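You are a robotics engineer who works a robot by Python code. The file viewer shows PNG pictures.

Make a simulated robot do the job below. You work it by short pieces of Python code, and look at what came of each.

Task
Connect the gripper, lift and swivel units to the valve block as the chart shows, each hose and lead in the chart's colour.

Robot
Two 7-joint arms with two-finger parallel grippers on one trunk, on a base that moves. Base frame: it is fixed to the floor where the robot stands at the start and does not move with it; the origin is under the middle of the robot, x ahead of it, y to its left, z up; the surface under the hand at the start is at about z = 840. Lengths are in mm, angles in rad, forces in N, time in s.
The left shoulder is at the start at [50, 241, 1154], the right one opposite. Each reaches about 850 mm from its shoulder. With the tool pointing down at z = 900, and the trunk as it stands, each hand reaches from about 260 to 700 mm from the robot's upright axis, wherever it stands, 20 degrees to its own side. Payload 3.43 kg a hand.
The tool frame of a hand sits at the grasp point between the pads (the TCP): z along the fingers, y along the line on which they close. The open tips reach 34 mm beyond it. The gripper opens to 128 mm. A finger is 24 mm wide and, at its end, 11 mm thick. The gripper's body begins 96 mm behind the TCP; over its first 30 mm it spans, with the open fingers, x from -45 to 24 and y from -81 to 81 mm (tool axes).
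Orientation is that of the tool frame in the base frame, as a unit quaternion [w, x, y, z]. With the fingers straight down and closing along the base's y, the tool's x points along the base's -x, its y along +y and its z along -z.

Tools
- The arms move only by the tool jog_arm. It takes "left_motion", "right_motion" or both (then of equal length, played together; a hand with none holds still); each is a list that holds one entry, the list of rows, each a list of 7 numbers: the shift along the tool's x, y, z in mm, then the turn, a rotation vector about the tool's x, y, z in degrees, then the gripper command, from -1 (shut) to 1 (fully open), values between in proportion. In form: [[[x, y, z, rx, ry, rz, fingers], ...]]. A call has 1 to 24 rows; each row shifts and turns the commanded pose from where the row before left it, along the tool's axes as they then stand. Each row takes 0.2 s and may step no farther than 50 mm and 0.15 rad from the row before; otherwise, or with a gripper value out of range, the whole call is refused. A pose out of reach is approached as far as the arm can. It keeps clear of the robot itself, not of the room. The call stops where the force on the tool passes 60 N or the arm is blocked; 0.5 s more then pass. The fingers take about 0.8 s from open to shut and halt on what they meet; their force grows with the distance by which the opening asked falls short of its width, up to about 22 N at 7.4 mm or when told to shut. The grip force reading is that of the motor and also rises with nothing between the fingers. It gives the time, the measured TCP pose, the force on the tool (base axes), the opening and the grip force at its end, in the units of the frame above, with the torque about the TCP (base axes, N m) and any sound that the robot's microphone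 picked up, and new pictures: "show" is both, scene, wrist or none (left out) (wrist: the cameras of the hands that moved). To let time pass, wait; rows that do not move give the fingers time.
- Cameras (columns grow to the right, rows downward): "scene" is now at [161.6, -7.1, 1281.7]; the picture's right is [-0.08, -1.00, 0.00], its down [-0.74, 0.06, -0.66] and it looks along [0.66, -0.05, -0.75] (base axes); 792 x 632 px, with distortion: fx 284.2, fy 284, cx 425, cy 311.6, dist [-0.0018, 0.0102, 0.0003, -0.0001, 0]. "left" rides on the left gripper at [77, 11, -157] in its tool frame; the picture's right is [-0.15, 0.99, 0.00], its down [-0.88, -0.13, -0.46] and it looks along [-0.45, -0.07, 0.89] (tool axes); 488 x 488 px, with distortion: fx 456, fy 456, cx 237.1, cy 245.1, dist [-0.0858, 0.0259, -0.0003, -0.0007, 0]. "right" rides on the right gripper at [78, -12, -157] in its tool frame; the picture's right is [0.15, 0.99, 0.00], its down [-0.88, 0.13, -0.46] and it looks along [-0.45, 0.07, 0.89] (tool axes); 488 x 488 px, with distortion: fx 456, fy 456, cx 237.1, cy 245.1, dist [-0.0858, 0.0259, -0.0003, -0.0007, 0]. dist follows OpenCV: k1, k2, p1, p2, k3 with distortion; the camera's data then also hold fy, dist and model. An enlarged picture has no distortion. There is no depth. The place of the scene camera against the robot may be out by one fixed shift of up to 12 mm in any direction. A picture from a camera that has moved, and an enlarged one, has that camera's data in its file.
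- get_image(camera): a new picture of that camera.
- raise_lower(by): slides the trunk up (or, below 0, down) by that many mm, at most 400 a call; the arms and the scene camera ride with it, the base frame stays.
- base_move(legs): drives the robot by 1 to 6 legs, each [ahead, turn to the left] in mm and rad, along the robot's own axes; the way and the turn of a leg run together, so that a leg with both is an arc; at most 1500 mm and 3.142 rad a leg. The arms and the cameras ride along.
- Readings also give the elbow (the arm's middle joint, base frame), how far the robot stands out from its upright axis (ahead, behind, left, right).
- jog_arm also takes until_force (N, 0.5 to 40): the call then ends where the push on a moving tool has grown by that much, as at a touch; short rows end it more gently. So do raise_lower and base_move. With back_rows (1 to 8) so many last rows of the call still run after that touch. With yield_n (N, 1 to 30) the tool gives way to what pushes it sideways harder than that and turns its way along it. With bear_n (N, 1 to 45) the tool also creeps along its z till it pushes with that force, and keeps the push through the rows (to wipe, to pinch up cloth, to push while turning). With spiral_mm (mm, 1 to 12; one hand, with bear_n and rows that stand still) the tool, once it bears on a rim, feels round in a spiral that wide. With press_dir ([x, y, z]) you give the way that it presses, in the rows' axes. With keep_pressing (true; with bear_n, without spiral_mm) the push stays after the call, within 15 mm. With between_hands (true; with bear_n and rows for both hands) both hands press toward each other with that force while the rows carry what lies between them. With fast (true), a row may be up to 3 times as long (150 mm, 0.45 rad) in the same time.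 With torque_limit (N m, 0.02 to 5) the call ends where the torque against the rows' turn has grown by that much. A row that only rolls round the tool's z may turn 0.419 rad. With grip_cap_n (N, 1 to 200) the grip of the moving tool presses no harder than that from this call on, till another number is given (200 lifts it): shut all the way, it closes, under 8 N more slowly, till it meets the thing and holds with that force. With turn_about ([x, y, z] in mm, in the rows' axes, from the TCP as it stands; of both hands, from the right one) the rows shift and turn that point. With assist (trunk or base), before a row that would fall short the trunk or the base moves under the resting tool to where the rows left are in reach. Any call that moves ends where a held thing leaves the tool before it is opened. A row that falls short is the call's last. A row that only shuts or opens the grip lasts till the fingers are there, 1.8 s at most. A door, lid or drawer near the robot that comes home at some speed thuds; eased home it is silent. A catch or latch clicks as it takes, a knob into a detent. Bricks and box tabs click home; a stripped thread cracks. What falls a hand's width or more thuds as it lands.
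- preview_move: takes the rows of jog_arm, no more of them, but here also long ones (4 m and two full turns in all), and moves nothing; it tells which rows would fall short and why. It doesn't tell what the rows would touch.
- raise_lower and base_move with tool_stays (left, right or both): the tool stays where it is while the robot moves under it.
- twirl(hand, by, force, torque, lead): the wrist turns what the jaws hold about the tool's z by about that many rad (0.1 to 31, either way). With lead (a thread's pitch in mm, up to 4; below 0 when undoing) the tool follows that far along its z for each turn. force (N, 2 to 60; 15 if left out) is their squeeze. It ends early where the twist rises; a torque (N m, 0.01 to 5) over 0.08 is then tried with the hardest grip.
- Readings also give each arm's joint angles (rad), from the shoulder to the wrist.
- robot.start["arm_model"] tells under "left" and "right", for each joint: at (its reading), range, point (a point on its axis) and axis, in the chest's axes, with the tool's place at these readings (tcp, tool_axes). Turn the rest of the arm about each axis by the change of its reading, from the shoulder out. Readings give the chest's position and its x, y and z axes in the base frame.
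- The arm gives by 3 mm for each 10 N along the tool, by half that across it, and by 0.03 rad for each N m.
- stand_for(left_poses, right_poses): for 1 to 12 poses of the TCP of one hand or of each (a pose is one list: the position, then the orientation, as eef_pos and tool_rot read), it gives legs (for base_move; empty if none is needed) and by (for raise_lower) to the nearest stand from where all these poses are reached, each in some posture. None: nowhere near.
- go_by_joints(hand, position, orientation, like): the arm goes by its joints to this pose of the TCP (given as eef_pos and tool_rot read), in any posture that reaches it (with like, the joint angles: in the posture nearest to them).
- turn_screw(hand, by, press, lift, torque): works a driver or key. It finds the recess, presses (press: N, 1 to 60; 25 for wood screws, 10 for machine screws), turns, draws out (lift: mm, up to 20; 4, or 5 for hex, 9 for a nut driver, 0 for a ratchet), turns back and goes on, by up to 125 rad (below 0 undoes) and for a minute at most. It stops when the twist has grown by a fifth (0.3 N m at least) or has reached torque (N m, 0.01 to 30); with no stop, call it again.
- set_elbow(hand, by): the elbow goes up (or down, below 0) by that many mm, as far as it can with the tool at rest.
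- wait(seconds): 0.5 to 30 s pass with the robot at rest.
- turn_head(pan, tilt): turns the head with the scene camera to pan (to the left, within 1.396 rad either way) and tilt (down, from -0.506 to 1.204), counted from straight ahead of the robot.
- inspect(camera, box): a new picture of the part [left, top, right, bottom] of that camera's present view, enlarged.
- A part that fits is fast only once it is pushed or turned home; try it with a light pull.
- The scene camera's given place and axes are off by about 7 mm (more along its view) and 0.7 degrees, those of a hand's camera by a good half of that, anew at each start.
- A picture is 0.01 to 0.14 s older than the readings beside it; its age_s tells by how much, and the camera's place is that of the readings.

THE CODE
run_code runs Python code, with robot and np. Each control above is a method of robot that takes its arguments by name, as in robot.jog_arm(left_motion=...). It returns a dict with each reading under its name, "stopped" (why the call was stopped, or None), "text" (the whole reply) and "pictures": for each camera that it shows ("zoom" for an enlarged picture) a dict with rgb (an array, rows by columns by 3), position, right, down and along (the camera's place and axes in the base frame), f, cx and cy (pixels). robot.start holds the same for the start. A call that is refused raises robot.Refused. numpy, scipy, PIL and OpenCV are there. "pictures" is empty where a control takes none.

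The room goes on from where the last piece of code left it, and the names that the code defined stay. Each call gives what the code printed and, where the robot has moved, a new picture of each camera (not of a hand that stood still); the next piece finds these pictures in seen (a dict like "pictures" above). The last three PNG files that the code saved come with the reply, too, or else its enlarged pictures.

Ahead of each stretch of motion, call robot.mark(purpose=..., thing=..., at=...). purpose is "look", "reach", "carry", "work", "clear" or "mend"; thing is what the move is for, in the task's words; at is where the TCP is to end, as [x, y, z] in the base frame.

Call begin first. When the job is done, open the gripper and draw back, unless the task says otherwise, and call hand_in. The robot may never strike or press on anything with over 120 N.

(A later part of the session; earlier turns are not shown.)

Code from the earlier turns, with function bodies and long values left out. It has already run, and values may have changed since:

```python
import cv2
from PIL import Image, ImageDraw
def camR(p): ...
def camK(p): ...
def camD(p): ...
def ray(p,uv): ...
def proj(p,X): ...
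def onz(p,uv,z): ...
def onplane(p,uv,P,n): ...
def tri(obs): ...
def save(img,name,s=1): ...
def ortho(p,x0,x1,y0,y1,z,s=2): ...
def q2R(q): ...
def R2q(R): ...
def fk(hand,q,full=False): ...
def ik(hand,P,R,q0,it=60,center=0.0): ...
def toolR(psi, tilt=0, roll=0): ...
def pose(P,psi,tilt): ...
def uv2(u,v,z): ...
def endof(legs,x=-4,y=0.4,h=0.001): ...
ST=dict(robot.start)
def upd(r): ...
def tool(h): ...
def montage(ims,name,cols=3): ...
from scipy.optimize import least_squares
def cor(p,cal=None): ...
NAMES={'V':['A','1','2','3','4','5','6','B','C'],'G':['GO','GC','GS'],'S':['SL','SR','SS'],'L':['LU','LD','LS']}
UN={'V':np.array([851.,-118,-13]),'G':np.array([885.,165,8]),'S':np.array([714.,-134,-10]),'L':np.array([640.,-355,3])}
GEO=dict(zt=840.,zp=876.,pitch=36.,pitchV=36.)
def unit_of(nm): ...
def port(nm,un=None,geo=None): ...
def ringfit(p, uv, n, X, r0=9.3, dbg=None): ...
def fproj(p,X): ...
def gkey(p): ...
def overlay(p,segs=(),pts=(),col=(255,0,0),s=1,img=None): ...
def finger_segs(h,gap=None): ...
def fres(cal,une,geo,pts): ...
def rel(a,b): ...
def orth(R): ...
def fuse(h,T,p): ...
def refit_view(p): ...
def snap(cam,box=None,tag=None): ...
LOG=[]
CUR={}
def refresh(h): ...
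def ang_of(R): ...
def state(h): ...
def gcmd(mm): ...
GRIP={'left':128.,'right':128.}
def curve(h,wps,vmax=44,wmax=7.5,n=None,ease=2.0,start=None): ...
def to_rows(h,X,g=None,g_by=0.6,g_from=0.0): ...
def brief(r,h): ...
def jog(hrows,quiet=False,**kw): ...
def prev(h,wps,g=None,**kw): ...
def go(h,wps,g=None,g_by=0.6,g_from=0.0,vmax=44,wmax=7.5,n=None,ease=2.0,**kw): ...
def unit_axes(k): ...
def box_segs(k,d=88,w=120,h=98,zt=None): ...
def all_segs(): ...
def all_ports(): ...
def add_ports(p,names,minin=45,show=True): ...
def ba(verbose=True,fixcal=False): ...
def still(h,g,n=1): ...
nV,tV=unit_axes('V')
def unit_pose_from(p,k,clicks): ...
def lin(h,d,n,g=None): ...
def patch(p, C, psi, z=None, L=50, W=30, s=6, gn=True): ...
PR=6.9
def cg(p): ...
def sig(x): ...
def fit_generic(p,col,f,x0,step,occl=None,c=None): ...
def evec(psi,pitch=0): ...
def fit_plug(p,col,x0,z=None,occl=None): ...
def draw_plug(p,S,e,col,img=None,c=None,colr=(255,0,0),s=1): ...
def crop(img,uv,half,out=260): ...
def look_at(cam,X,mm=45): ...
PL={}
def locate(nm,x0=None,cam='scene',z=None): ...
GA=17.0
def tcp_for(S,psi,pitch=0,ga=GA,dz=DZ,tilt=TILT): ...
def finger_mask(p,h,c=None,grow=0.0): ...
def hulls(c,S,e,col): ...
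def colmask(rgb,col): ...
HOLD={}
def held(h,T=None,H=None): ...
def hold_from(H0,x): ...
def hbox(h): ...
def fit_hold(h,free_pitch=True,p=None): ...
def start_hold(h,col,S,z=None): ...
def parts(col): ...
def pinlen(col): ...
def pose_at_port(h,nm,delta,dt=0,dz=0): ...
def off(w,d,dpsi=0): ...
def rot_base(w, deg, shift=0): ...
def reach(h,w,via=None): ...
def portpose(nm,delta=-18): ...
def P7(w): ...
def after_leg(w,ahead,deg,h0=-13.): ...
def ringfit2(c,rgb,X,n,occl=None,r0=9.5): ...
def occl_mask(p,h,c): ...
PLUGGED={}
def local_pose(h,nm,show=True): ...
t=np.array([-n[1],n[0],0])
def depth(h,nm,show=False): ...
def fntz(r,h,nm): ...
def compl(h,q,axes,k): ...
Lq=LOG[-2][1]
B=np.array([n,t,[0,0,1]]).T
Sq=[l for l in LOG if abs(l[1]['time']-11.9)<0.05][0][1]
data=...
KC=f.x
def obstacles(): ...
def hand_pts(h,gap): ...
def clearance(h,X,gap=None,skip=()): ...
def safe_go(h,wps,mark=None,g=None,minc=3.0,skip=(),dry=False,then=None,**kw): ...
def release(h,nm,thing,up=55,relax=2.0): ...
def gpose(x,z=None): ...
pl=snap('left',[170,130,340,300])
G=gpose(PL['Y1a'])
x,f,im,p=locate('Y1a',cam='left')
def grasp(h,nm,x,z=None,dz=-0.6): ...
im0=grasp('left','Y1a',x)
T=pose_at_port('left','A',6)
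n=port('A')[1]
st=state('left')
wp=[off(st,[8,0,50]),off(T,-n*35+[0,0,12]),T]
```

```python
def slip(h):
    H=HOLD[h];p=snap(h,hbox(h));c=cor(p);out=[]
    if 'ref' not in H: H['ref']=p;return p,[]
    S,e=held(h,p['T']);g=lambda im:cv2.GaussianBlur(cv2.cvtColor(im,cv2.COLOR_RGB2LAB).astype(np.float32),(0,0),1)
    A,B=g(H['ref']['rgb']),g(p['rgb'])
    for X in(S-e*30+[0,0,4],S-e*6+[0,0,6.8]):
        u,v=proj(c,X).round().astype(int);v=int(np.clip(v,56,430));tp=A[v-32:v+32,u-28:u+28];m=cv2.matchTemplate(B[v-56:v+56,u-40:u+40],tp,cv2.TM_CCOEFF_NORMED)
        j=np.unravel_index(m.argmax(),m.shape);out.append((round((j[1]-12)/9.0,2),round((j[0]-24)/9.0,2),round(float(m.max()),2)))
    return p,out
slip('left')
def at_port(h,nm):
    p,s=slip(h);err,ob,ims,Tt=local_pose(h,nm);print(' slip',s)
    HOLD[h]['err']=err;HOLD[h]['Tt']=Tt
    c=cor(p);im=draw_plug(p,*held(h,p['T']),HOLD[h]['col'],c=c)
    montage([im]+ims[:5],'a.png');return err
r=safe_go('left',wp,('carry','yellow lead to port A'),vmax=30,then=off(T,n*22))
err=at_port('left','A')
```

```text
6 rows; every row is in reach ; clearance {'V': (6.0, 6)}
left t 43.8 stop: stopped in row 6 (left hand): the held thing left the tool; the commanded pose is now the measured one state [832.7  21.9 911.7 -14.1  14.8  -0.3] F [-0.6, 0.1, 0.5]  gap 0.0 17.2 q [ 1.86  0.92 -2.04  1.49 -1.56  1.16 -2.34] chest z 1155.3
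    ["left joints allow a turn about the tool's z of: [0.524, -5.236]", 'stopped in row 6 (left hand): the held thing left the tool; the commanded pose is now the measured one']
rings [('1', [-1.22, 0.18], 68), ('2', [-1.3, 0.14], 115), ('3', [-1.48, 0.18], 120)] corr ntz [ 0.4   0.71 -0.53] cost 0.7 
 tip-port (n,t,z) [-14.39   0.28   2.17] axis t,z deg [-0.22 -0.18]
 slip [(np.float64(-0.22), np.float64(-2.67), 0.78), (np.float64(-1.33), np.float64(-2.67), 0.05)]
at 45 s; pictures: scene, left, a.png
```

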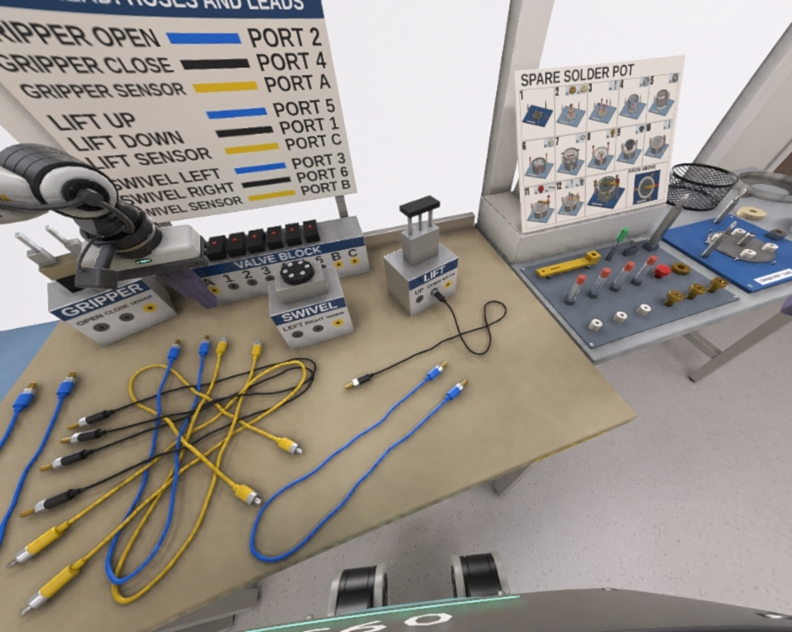

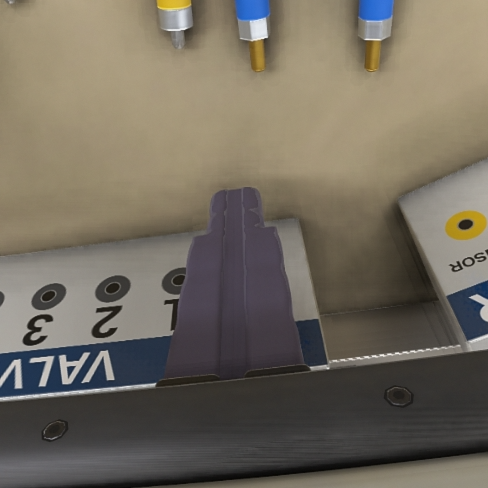

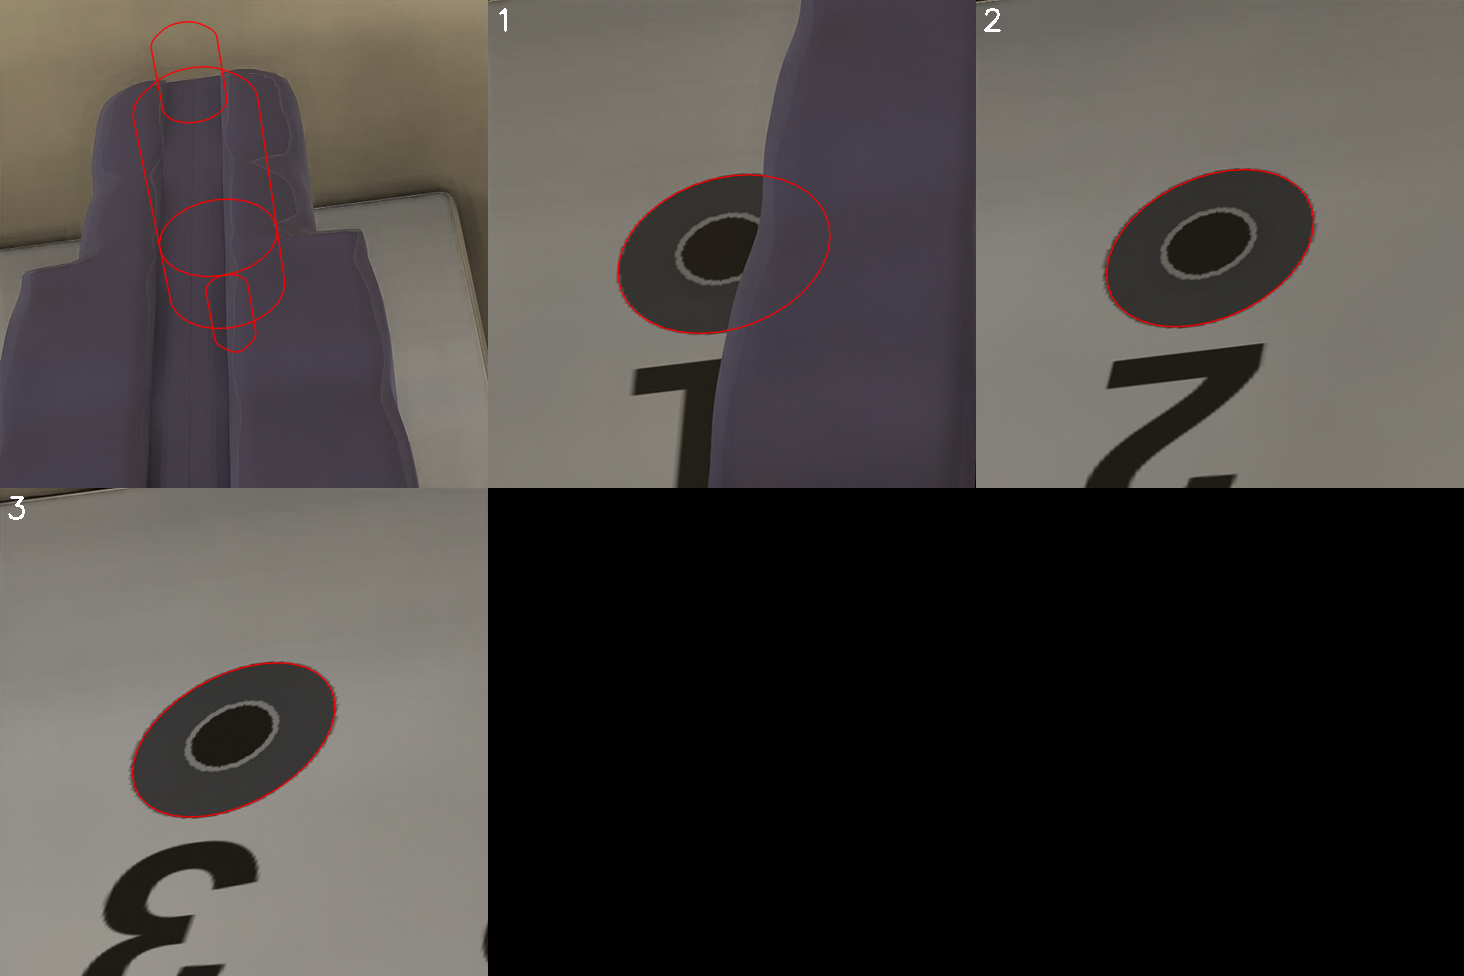

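```python
print(r['text']);print(np.round(LOG[-1][3],1));print(LOG[-2][1]['time'])
pp=snap('scene',[40,320,330,550]);save(pp['rgb'],'a.png')
pq=snap('scene',[130,325,290,455]);save(pq['rgb'],'b.png')
ims=[]
for nm in ['Y1a','Y1b','B2a','B2b','K2b','K3a','Y3a','Y3b']:
    x,f,im,p=locate(nm);print(nm,x.round(1),PL[nm].round(1));ims.append(im)
montage(ims,'c.png',4)
```

```text
time: 43.8
left_eef_pos: [832.6, 22.3, 911.8]
left_tool_rot: [0.127, 0.122, 0.984, -0.019]
left_force: [-0.6, 0.1, 0.5]
left_moment: [0.04, 0.0, 0.01]
left_finger_gap: 0.0
left_grasp_force: 17.2
left_joint angles: [1.857, 0.925, -2.044, 1.487, -1.562, 1.161, -2.335]
left_elbow: [598.4, 275.4, 1199.9]
right_eef_pos: [227.3, -605.9, 1061.0]
right_tool_rot: [0.137, 0.6, 0.781, -0.105]
right_force: [-0.4, 0.5, -0.3]
right_moment: [-0.01, 0.0, 0.0]
right_finger_gap: 28.5
right_grasp_force: 0.0
right_joint angles: [2.328, 1.649, -1.806, 2.19, -1.665, 1.946, -1.861]
right_elbow: [-60.0, -541.5, 1147.3]
left joints allow a turn about the tool's z of: [0.524, -5.236]
trunk travel left (down, up): [-325.0, 76.0]
robot x, y, heading: [155.2, -30.4, -0.492]
stands out: [592.0, 280.0, 547.0, 613.0]
chest position: [156.4, -32.0, 1155.3]
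chest axes: [[0.8812, -0.4728, 0.0001], [0.4728, 0.8812, 0.0], [-0.0001, 0.0, 1.0]]
head pan, tilt: [-0.079, 0.843]
stopped in row 6 (left hand): the held thing left the tool; the commanded pose is now the measured one
[[ -6.    1.1 -12.4  -0.   -0.   -0.1  -1. ]
 [-17.1   5.1 -20.7  -0.3  -0.   -1.1  -1. ]
 [-24.4  10.2  -2.7  -0.9  -0.   -3.2  -1. ]
 [-24.1   8.2  10.7  -0.8  -0.   -2.9  -1. ]
 [-23.8   3.6  13.4  -0.4  -0.   -1.4  -1. ]
 [-11.6   0.4   7.5  -0.   -0.   -0.2  -1. ]]
38.3
Y1a [761.   24.2 -20. ] [758.5  15.6 -23.5]
Y1b [720.5 -23.8 -18. ] [721.2 -25.4 -22.4]
B2a [796.2  98.9 -15.7] [799.7 101.1 -16.6]
B2b [777.6  49.8 -16.1] [778.8  50.9 -18.7]
K2b [683.1 226.1  71.4] [683.2 226.7  74.3]
K3a [657.6 238.9  82.5] [656.5 239.6  85.8]
Y3a [ 461.4   28.6 -148.3] [ 464.4   24.8 -145.7]
Y3b [ 492.8  -34.7 -145.9] [ 496.3  -38.6 -142.4]
at 52 s; pictures: a.png, b.png, c.png
```

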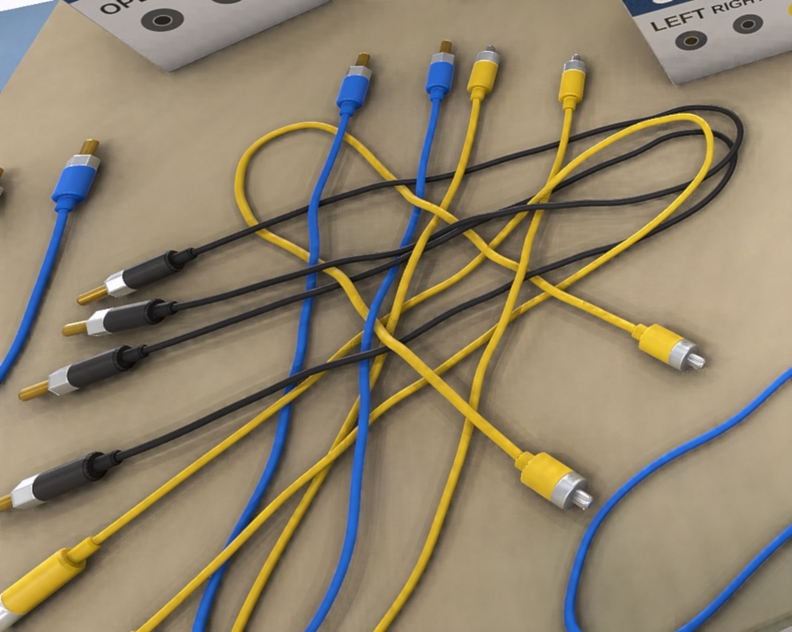

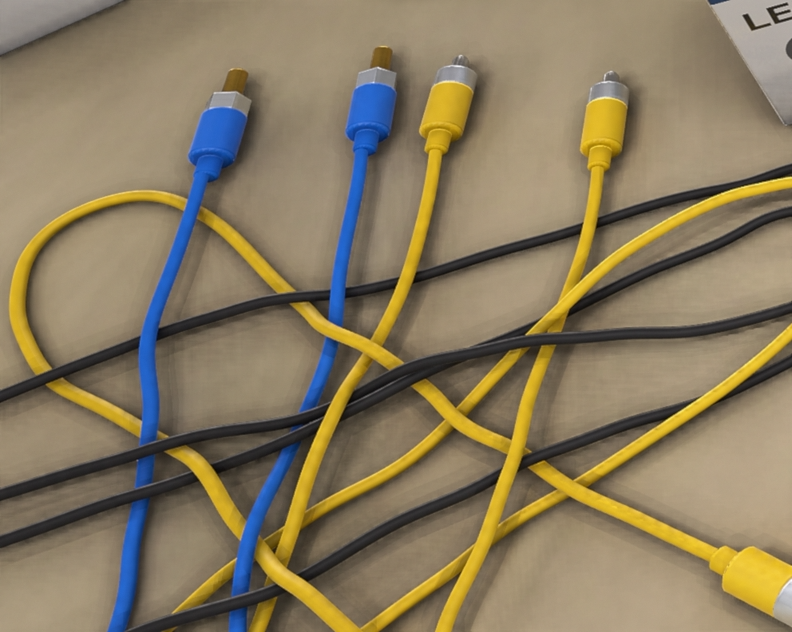

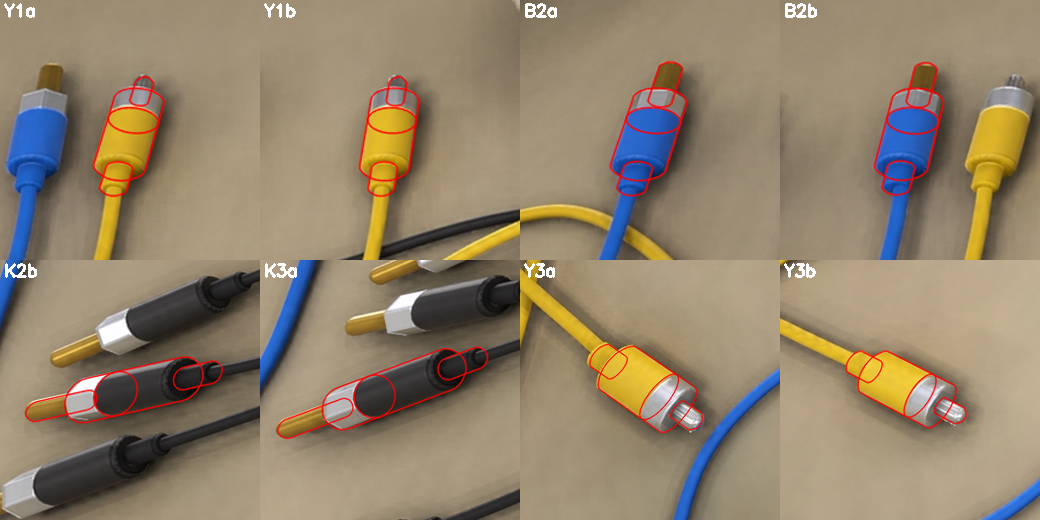

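```python
HOLD['left']=None
TILT=8.;DZ=(PR-12*np.sin(np.radians(TILT)))/np.cos(np.radians(TILT));GA=17.5
def tcp_for(S,psi,pitch=0,ga=None,dz=None,tilt=None):
    tilt=TILT if tilt is None else tilt;ga=GA if ga is None else ga
    dz=(PR-12*np.sin(np.radians(tilt)))/np.cos(np.radians(tilt)) if dz is None else dz
    R=toolR(psi,tilt);return np.r_[np.array(S)-evec(psi,pitch)*ga-R[:,2]*(34-dz),psi,tilt,0]
x,f,im,p=locate('Y1a',[761,24.2,-20]);PL['Y1a']=x;G=gpose(x);print(x,G)
wp=[off(G,[20,-3,48]),off(G,[0,0,45]),off(G,[0,0,28])]
r=safe_go('left',wp,('mend','yellow lead for port A',G),g=21,then=G,vmax=35)
x,f,im,p=locate('Y1a',cam='left');x2,f,im2,p=locate('B2b',[777.6,49.8,-16],cam='left');print(x,x2,(x2[:2]-x[:2])@evec(x[2]+90)[:2]);montage([im,im2],'a.png')
```

```text
[759.687  20.108 -21.677] [739.71   28.048 875.909 -21.677   8.      0.   ]
5 rows; every row is in reach ; clearance {}
left t 56.6 stop: None state [739.8  29.4 904.4 -21.8   8.    0.2] F [0.4, 0.5, -0.5]  gap 21.0 0.0 q [ 1.92  1.03 -2.07  1.79 -1.55  1.25 -2.3 ] chest z 1155.6
    ["left joints allow a turn about the tool's z of: [0.698, -5.236]"]
[760.803  17.714 -26.235] [779.61   51.332 -14.328] 38.468144940412394
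at 57 s; pictures: scene, left, a.png
```

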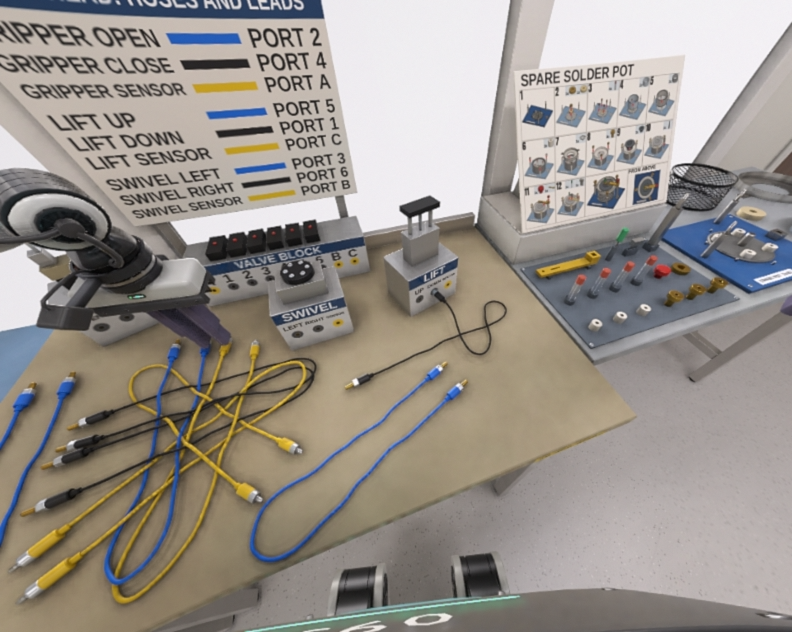

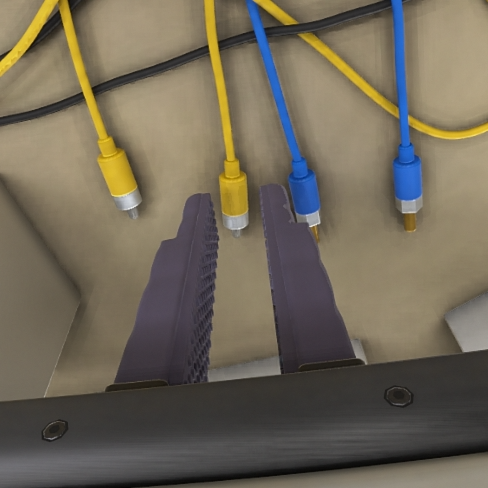

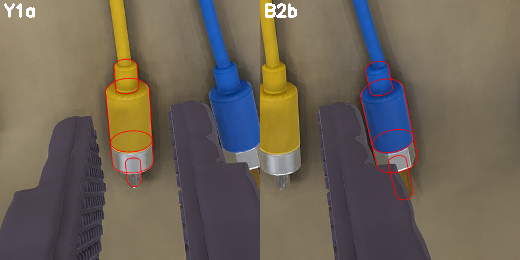

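```python
def descend(h,x,z=None,over=1.5,g=None):
    z=GEO['zt']+PR if z is None else z
    G=off(gpose(x,z),[0,0,-over]);G[3]+=360*round((state(h)[3]-G[3])/360);st=state(h)
    X=curve(h,[off(G,[0,0,min(16,(st[2]-G[2])*0.6)]),G],vmax=9,ease=1.5)
    r=jog({h:to_rows(h,X,g,0.4)+still(h,g or GRIP[h],2)},show='none',until_force=9)
    print(' off',(state(h)-G).round(1));return r
r=descend('left',x,g=25)
```

```text
left t 61.9 stop: None state [742.3  25.8 875.3 -25.9   7.9  -0. ] F [-0.3, 0.2, 3.9] [0.17, 0.76, 4.07] gap 25.2 0.0 q [ 1.85  1.02 -2.08  1.76 -1.58  1.18 -2.38] chest z 1155.6
    ["left joints allow a turn about the tool's z of: [0.524, -5.236]"]
 off [ 0.7 -1.5  0.9  0.4 -0.1 -0. ]
at 62 s; pictures: scene, left
```

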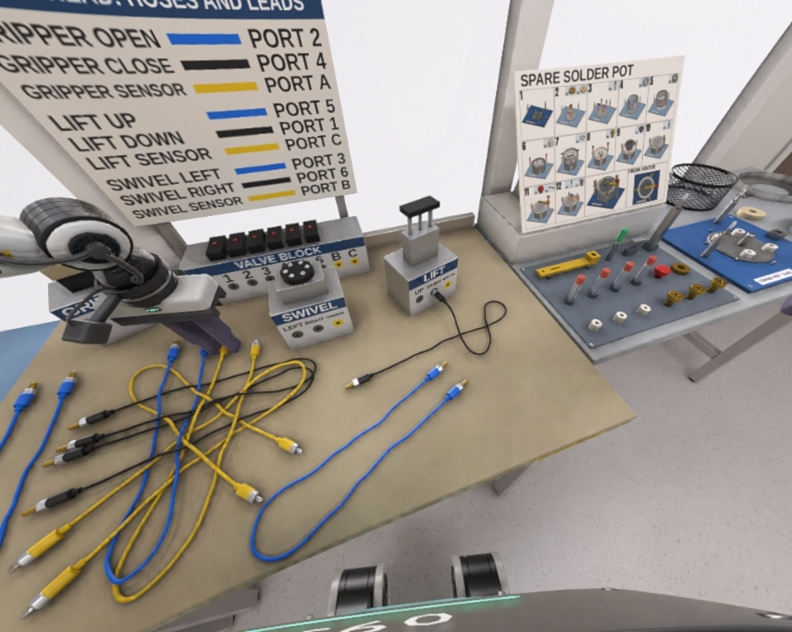

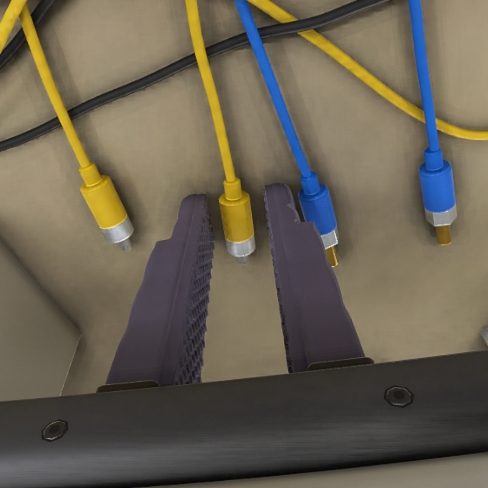

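```python
def close_on(h,nm,z=None,touch=True):
    r=jog({h:still(h,0,1)},show='none');P,R=CUR[h];st=state(h);tl=np.radians(st[4]);e=evec(st[3])
    if touch and z is None: zz=34-(PR-12*np.sin(tl))/np.cos(tl)
    else: zz=((GEO['zt']+PR if z is None else z)-P[2])/R[2,2]
    start_hold(h,nm[0],P+R[:,2]*zz+e*GA);H,im,p=fit_hold(h,False);HOLD[h]=H;H['name']=nm;H['ref']=p
    print('hold S',H['S'].round(1),'x',H['x'].round(2));return im
im0=close_on('left','Y1a')
T=pose_at_port('left','A',6);n=port('A')[1];st=state('left')
robot.mark(purpose='carry',thing='yellow lead to port A',at=[float(v) for v in T[:3]])
r=go('left',[off(st,evec(st[3])*22+[0,0,26])],vmax=8,until_force=6,show='none')
p,s=slip('left');print(s);montage([im0,p['rgb']],'a.png')
```

```text
left t 65.6 stop: None state [741.9  26.2 876.  -26.4   7.8  -0.1] F [-1.3, 1.0, 4.4] [-0.48, 0.65, 4.59] gap 13.0 21.9 q [ 1.85  1.02 -2.08  1.76 -1.57  1.18 -2.39] chest z 1155.6
    ["left joints allow a turn about the tool's z of: [0.524, -5.236]"]
hold S [-16.4  -0.2  30.9] x [-0.91 -0.16  0.  ]
left t 67.9 stop: None state [761.3  16.5 899.7 -26.3   7.8  -0. ] F [-0.6, 0.2, -0.7]  gap 12.9 21.9 q [ 1.87  0.98 -2.04  1.68 -1.52  1.23 -2.44] chest z 1155.5
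    ["left joints allow a turn about the tool's z of: [0.524, -5.411]"]
[(np.float64(-0.11), np.float64(0.0), 0.98), (np.float64(0.22), np.float64(0.0), 0.95)]
at 68 s; pictures: scene, left, a.png
```

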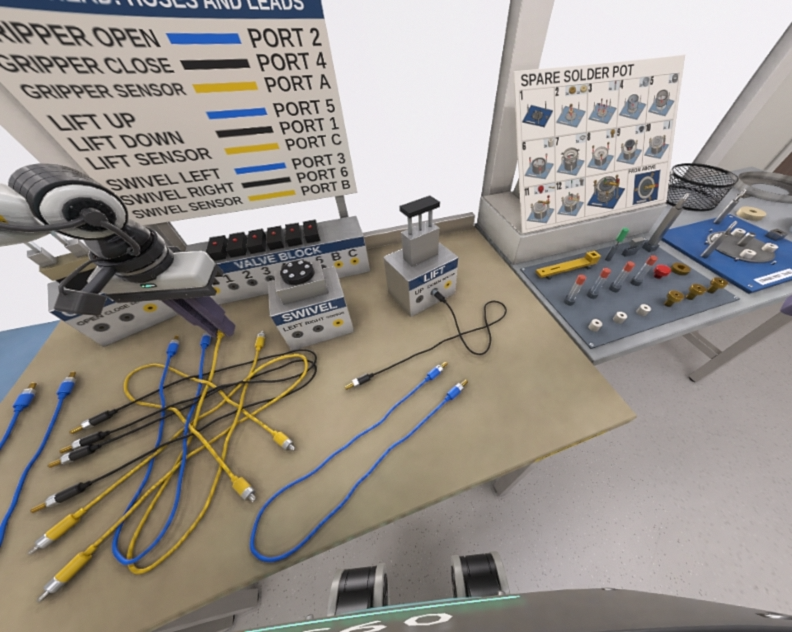

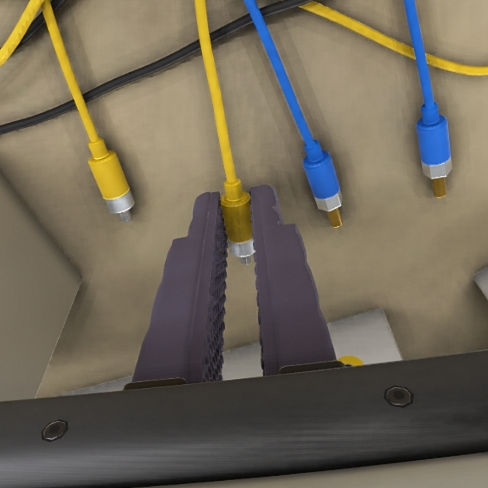

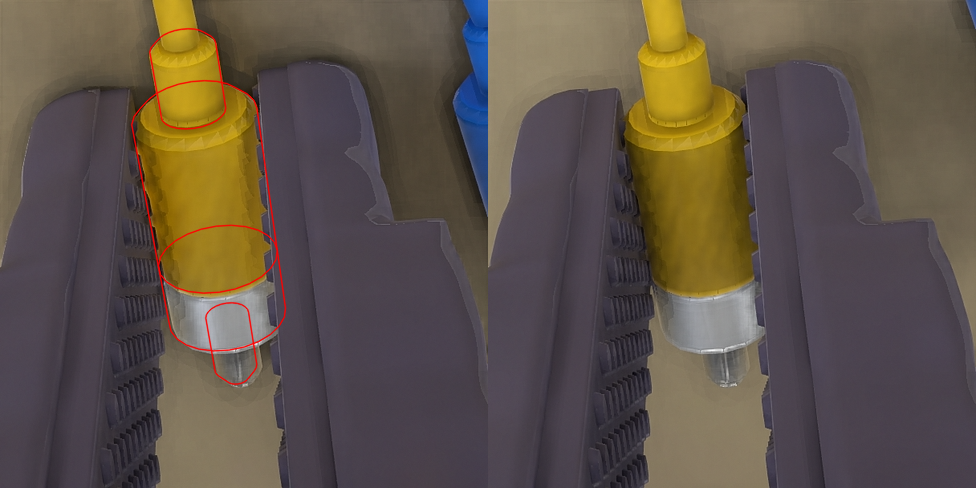

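```python
wp=[off(T,-n*45+[0,0,8]),T]
r=safe_go('left',wp,('carry','yellow lead to port A'),vmax=18,then=off(T,n*22))
err=at_port('left','A')
```

```text
6 rows; every row is in reach ; clearance {'V': (6.0, 6)}
left t 71.5 stop: None state [844.4  20.4 907.6 -13.8   8.2  -0. ] F [-0.7, 0.6, -1.0]  gap 12.9 22.5 q [ 1.79  0.83 -1.99  1.27 -1.44  1.26 -2.48] chest z 1155.5
    ["left joints allow a turn about the tool's z of: [0.524, -5.585]"]
rings [('A', [0.81, 1.26], 49), ('1', [0.7, 1.3], 28), ('2', [0.67, 1.27], 120), ('3', [0.77, 1.27], 120)] corr ntz [ 0.14 -0.58 -1.17] cost 1.2 
 tip-port (n,t,z) [-5.62 -0.05 -0.9 ] axis t,z deg [0.02 0.43]
 slip [(np.float64(-0.11), np.float64(-0.11), 0.91), (np.float64(-0.67), np.float64(0.0), 0.92)]
at 72 s; pictures: scene, left, a.png
```

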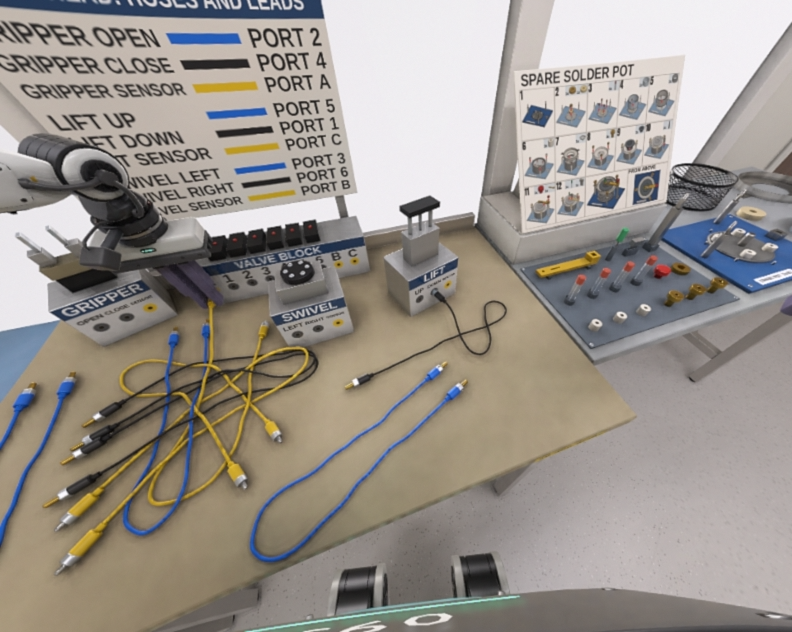

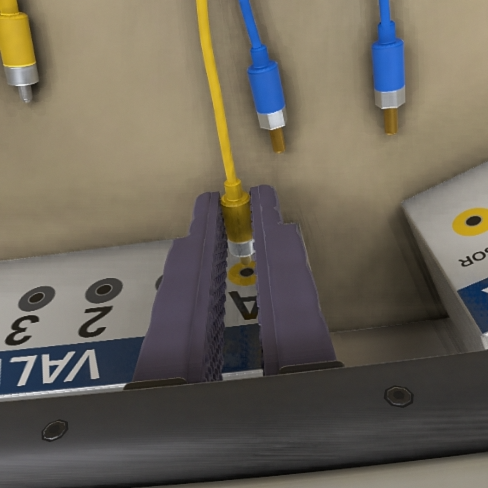

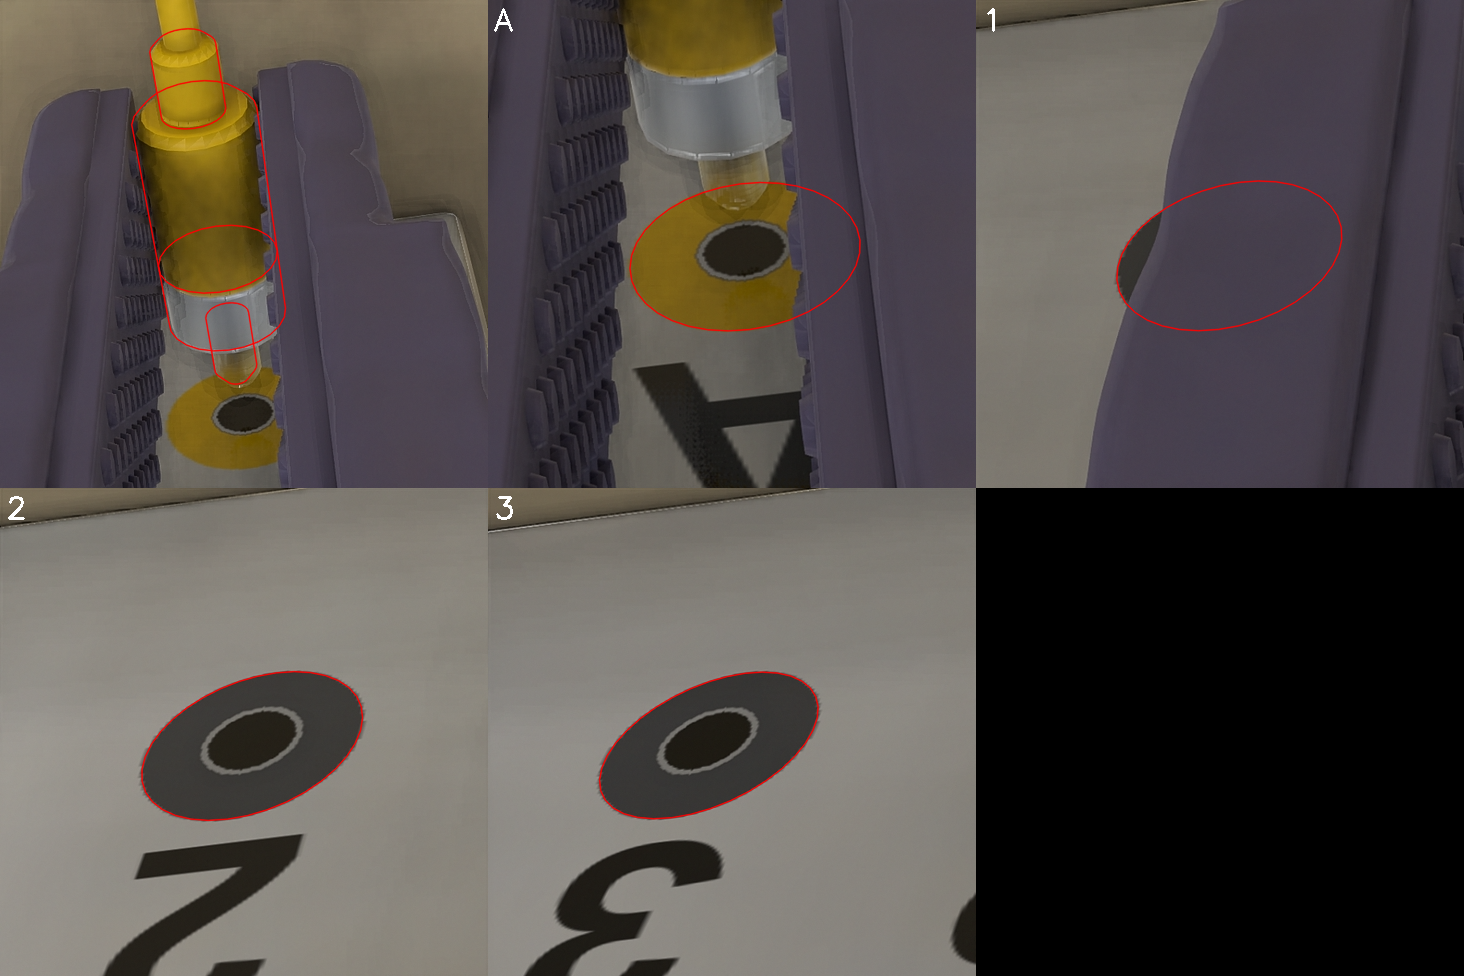

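```python
def cvec(h,n):
    c=compl(h,ST[h+'_joint angles'],ST['chest axes'],KC)@n;c[2]*=0.5;return c
def heard(r): return [l for l in r['text'].split('\n') if l.startswith('heard')]
def push_home(h,nm,thing,F=15.,lim=20):
    X,n=port(nm);t=np.array([-n[1],n[0],0]);H=HOLD[h];err=H['err'];L=-err[0]+pinlen(H['col'])-0.3;c=cvec(h,n)
    robot.mark(purpose='work',thing=thing,at=[float(v) for v in state(h)[:3]+n*L])
    d1=max(0.,min(2.0,-err[0]-3));k=int(np.ceil((L-d1)/3.6))
    rows=lin(h,-err[1]*t-[0,0,err[2]]+n*d1,1)+lin(h,n*(L-d1),k)+lin(h,c*F,3)+still(h,0,2)
    r=jog({h:rows},until_force=lim,show='none');H['F']=fntz(r,h,nm);H['snap']=bool(heard(r))
    H['depth']=depth(h,nm);p,s=slip(h);print(' F ntz',H['F'],'tip',H['depth'].round(2),'slip',s);H['img']=p['rgb'];return r
def push_more(h,nm,dF,lim=12):
    n=port(nm)[1];H=HOLD[h];r=jog({h:lin(h,cvec(h,n)*dF,2)+still(h,0,2)},until_force=lim,show='none');H['F']=fntz(r,h,nm);H['snap']|=bool(heard(r))
    H['depth']=depth(h,nm);p,s=slip(h);print(' F ntz',H['F'],'tip',H['depth'].round(2),'slip',s);H['img']=p['rgb'];return r
def pull_test(h,nm,F=4.5):
    n=port(nm)[1];H=HOLD[h];c=cvec(h,n)
    r=jog({h:lin(h,c*(H['F'][0]-F),3)+still(h,0,2)},show='none');H['Fp']=fntz(r,h,nm);d=depth(h,nm);p,s=slip(h)
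    ok=H['Fp'][0]>2.0 and d[0]>H['depth'][0]-1.0
    print(' pull F ntz',H['Fp'],'tip',d.round(2),'slip',s,'HOLDS' if ok else 'CHECK');H['img2']=p['rgb'];H['relax']=float(H['Fp'][0]*(c@n));return ok
r=push_home('left','A','yellow lead into port A');save(HOLD['left']['img'],'a.png')
```

```text
left t 74.5 stop: None state [857.8  16.4 908.7 -13.7   6.7  -0.3] F [-16.6, 2.6, 0.4] [-16.51, 2.32, 0.62] gap 12.9 21.6 q [ 1.77  0.76 -2.    1.13 -1.38  1.28 -2.56] chest z 1155.8
    ["left joints allow a turn about the tool's z of: [0.349, -5.585]", 'heard: snap']
 F ntz [-16.6  -1.7   0.6] tip [8.09 0.12 0.53] slip [(np.float64(-0.11), np.float64(-0.11), 0.93), (np.float64(-1.33), np.float64(-0.11), 0.81)]
at 75 s; pictures: scene, left, a.png
```

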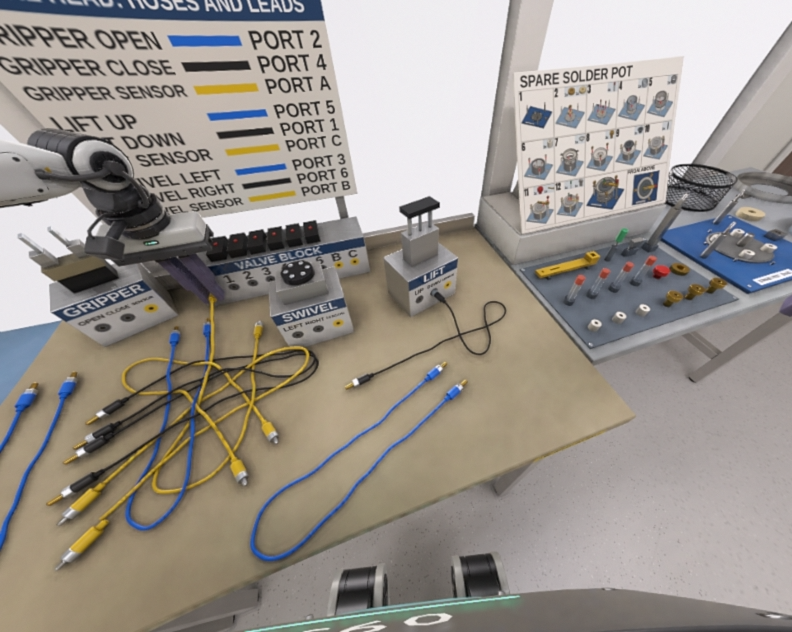

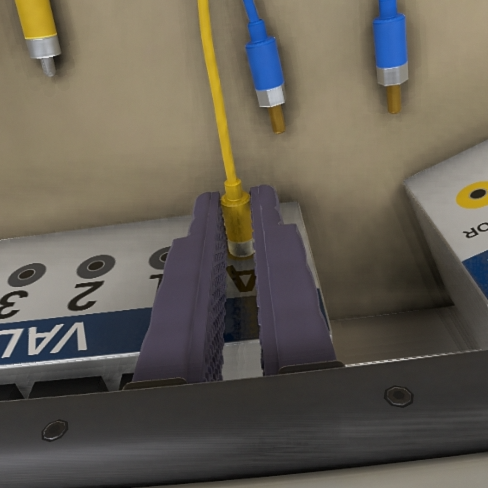

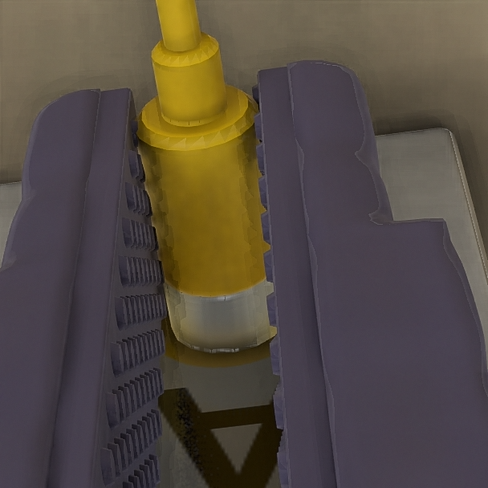

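```python
def finish(h,nm,thing,up=55):
    if not HOLD[h]['snap']: raise RuntimeError('no snap')
    if not pull_test(h,nm): raise RuntimeError('pull test')
    return release(h,nm,thing,up,HOLD[h]['relax'])
def survey(x0=400,x1=940,y0=-470,y1=380,s=1.7,box=None,name='o.png',z=None):
    z=GEO['zt']+4 if z is None else z;acc=None
    f=snap('scene');o=ortho(cg(f),x0,x1,y0,y1,z,s)
    xs=np.arange(x1,x0,-1/s);ys=np.arange(y1,y0,-1/s);Xg,Yg=np.meshgrid(xs,ys,indexing='ij');Pg=np.stack([Xg,Yg,np.full_like(Xg,z)],-1).reshape(-1,3)
    for b in box or ([0,280,280,503],[190,230,470,453],[0,409,280,632],[300,230,580,453]):
        p=snap('scene',b);uv=proj(cg(p),Pg).reshape(len(xs),len(ys),2).astype(np.float32);ok=(uv[...,0]>1)&(uv[...,0]<790)&(uv[...,1]>1)&(uv[...,1]<630)
        o[ok]=cv2.remap(p['rgb'],uv[...,0],uv[...,1],cv2.INTER_CUBIC)[ok]
    im=Image.fromarray(o);d=ImageDraw.Draw(im)
    for x in range(int(np.ceil(x0/50))*50,x1,50):
        d.text((2,(x1-x)*s-5),str(x),fill='red')
        for y in range(int(np.ceil(y0/50))*50,y1,50):
            u,v=(y1-y)*s,(x1-x)*s;d.line([(u-3,v),(u+3,v)],fill='red');d.line([(u,v-3),(u,v+3)],fill='red')
    for y in range(int(np.ceil(y0/50))*50,y1,50): d.text(((y1-y)*s-8,2),str(y),fill='red')
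    im.save(name)
r=finish('left','A','yellow lead in port A',up=70)
survey(400,940,-250,380,2)
```

```text
left t 79.1 stop: None state [857.3  16.6 908.2 -13.6   8.6  -0.3] F [5.8, -2.7, -1.6] [5.39, -1.65, -1.84] gap 12.9 22.4 q [ 1.79  0.8  -2.    1.21 -1.41  1.24 -2.51] chest z 1155.2
    ["left joints allow a turn about the tool's z of: [0.349, -5.585]"]
 pull F ntz [ 5.6 -0.3 -1.8] tip [8.08 0.13 0.64] slip [(np.float64(0.0), np.float64(-0.11), 0.94), (np.float64(-1.33), np.float64(-0.22), 0.8)] HOLDS
left t 81.6 stop: None state [848.4  20.2 978.8 -13.5   8.1  -0.2] F [0.5, 0.2, 0.3]  gap 26.4 0.0 q [ 1.91  0.82 -1.96  1.23 -1.39  1.4  -2.51] chest z 1156.1
    ["left joints allow a turn about the tool's z of: [0.349, -5.585]"]
at 91 s; pictures: scene, left, o.png
```

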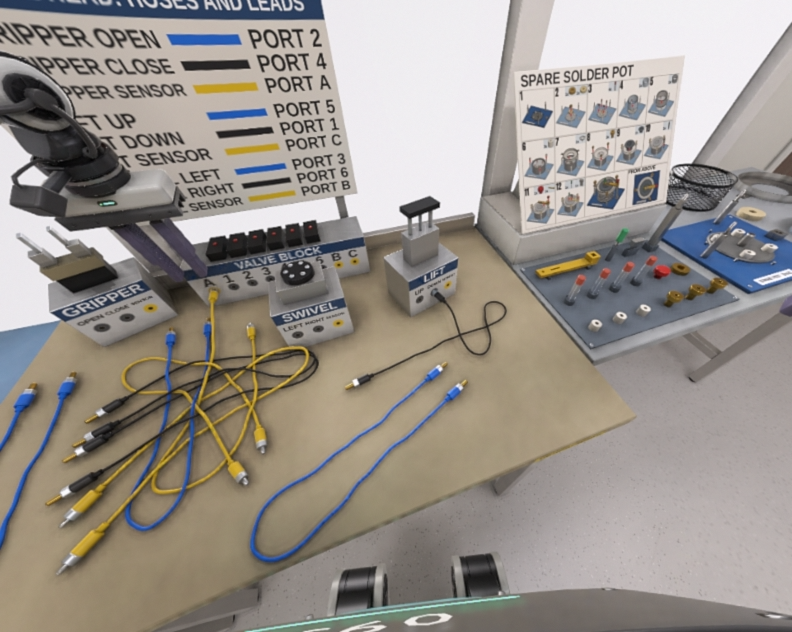

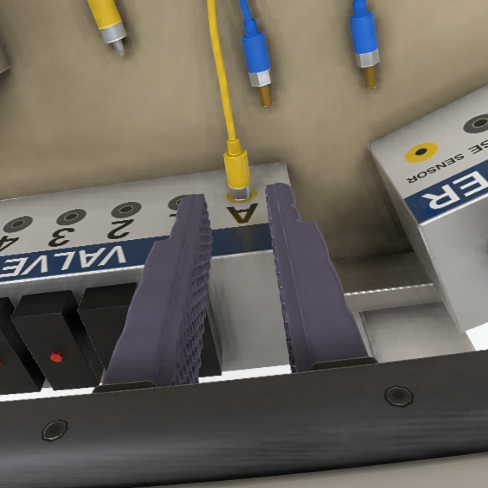

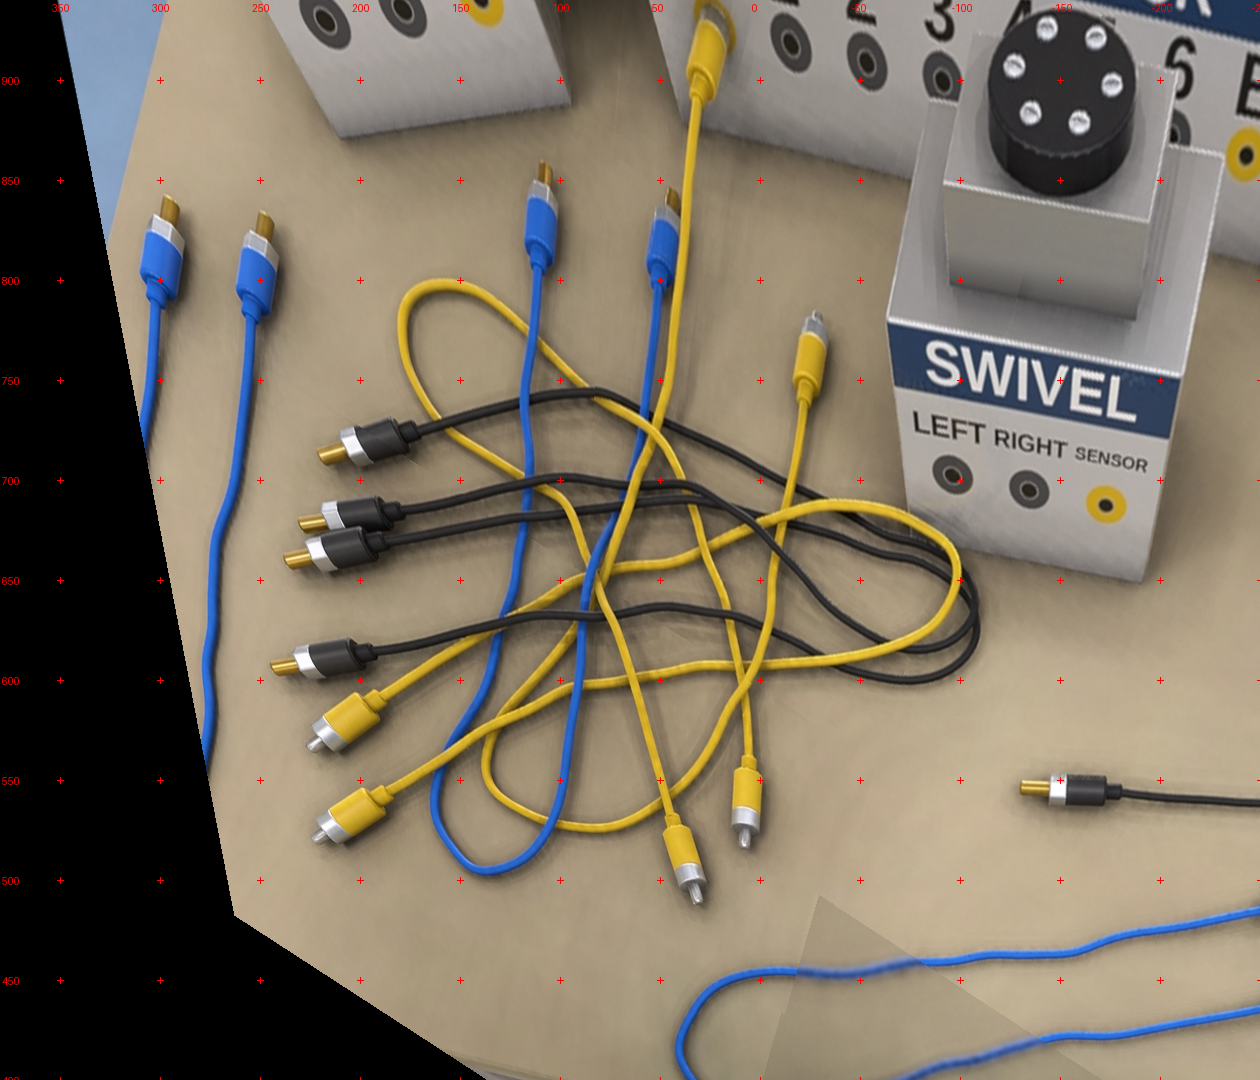

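```python
BIAS={'left':np.array([0.85,0,-0.55]),'right':np.zeros(3)}
def at_port(h,nm):
    p,s=slip(h);err,ob,ims,Tt=local_pose(h,nm);err=err+BIAS[h];print(' slip',s,'err',err.round(2))
    HOLD[h]['err']=err;HOLD[h]['Tt']=Tt
    c=cor(p);im=draw_plug(p,*held(h,p['T']),HOLD[h]['col'],c=c)
    save(np.concatenate([im]+[cv2.resize(i,(488,488)) for i in ims[:2]],1),'a.png');return err
_slip=slip
def slip(h):
    p,s=_slip(h);return p,[tuple(float(v) for v in o) for o in s]
def find(nm,x0,cam='scene',z=None):
    x,f,im,p=locate(nm,x0,cam,z);PL[nm]=x;print(nm,cam,x.round(1),round(f));return x,im
x,im=find('B2a',[838,108,-3]);G=gpose(x)
wp=[off(G,[5,-10,90]),off(G,[0,0,28])]
r=safe_go('left',wp,('reach','blue hose for SWIVEL LEFT',G),g=25,then=G,vmax=36)
x,im2=find('B2a',x,'left');montage([im,im2],'a.png')
```

```text
B2a scene [837.6 106.5  -5.1] -762
5 rows; every row is in reach ; clearance {'V': (18.3, 1), 'Vsol': (29.3, 1)}
left t 95.2 stop: None state [816.3 108.2 902.6  -5.5   7.7   0.2] F [-0.8, -0.1, 0.0]  gap 25.2 0.1 q [ 1.88  1.09 -2.06  1.5  -1.51  1.27 -2.36] chest z 1155.5
    ["left joints allow a turn about the tool's z of: [0.524, -5.411]"]
B2a left [839.5 107.4  -5. ] -379
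at 96 s; pictures: scene, left, a.png
```

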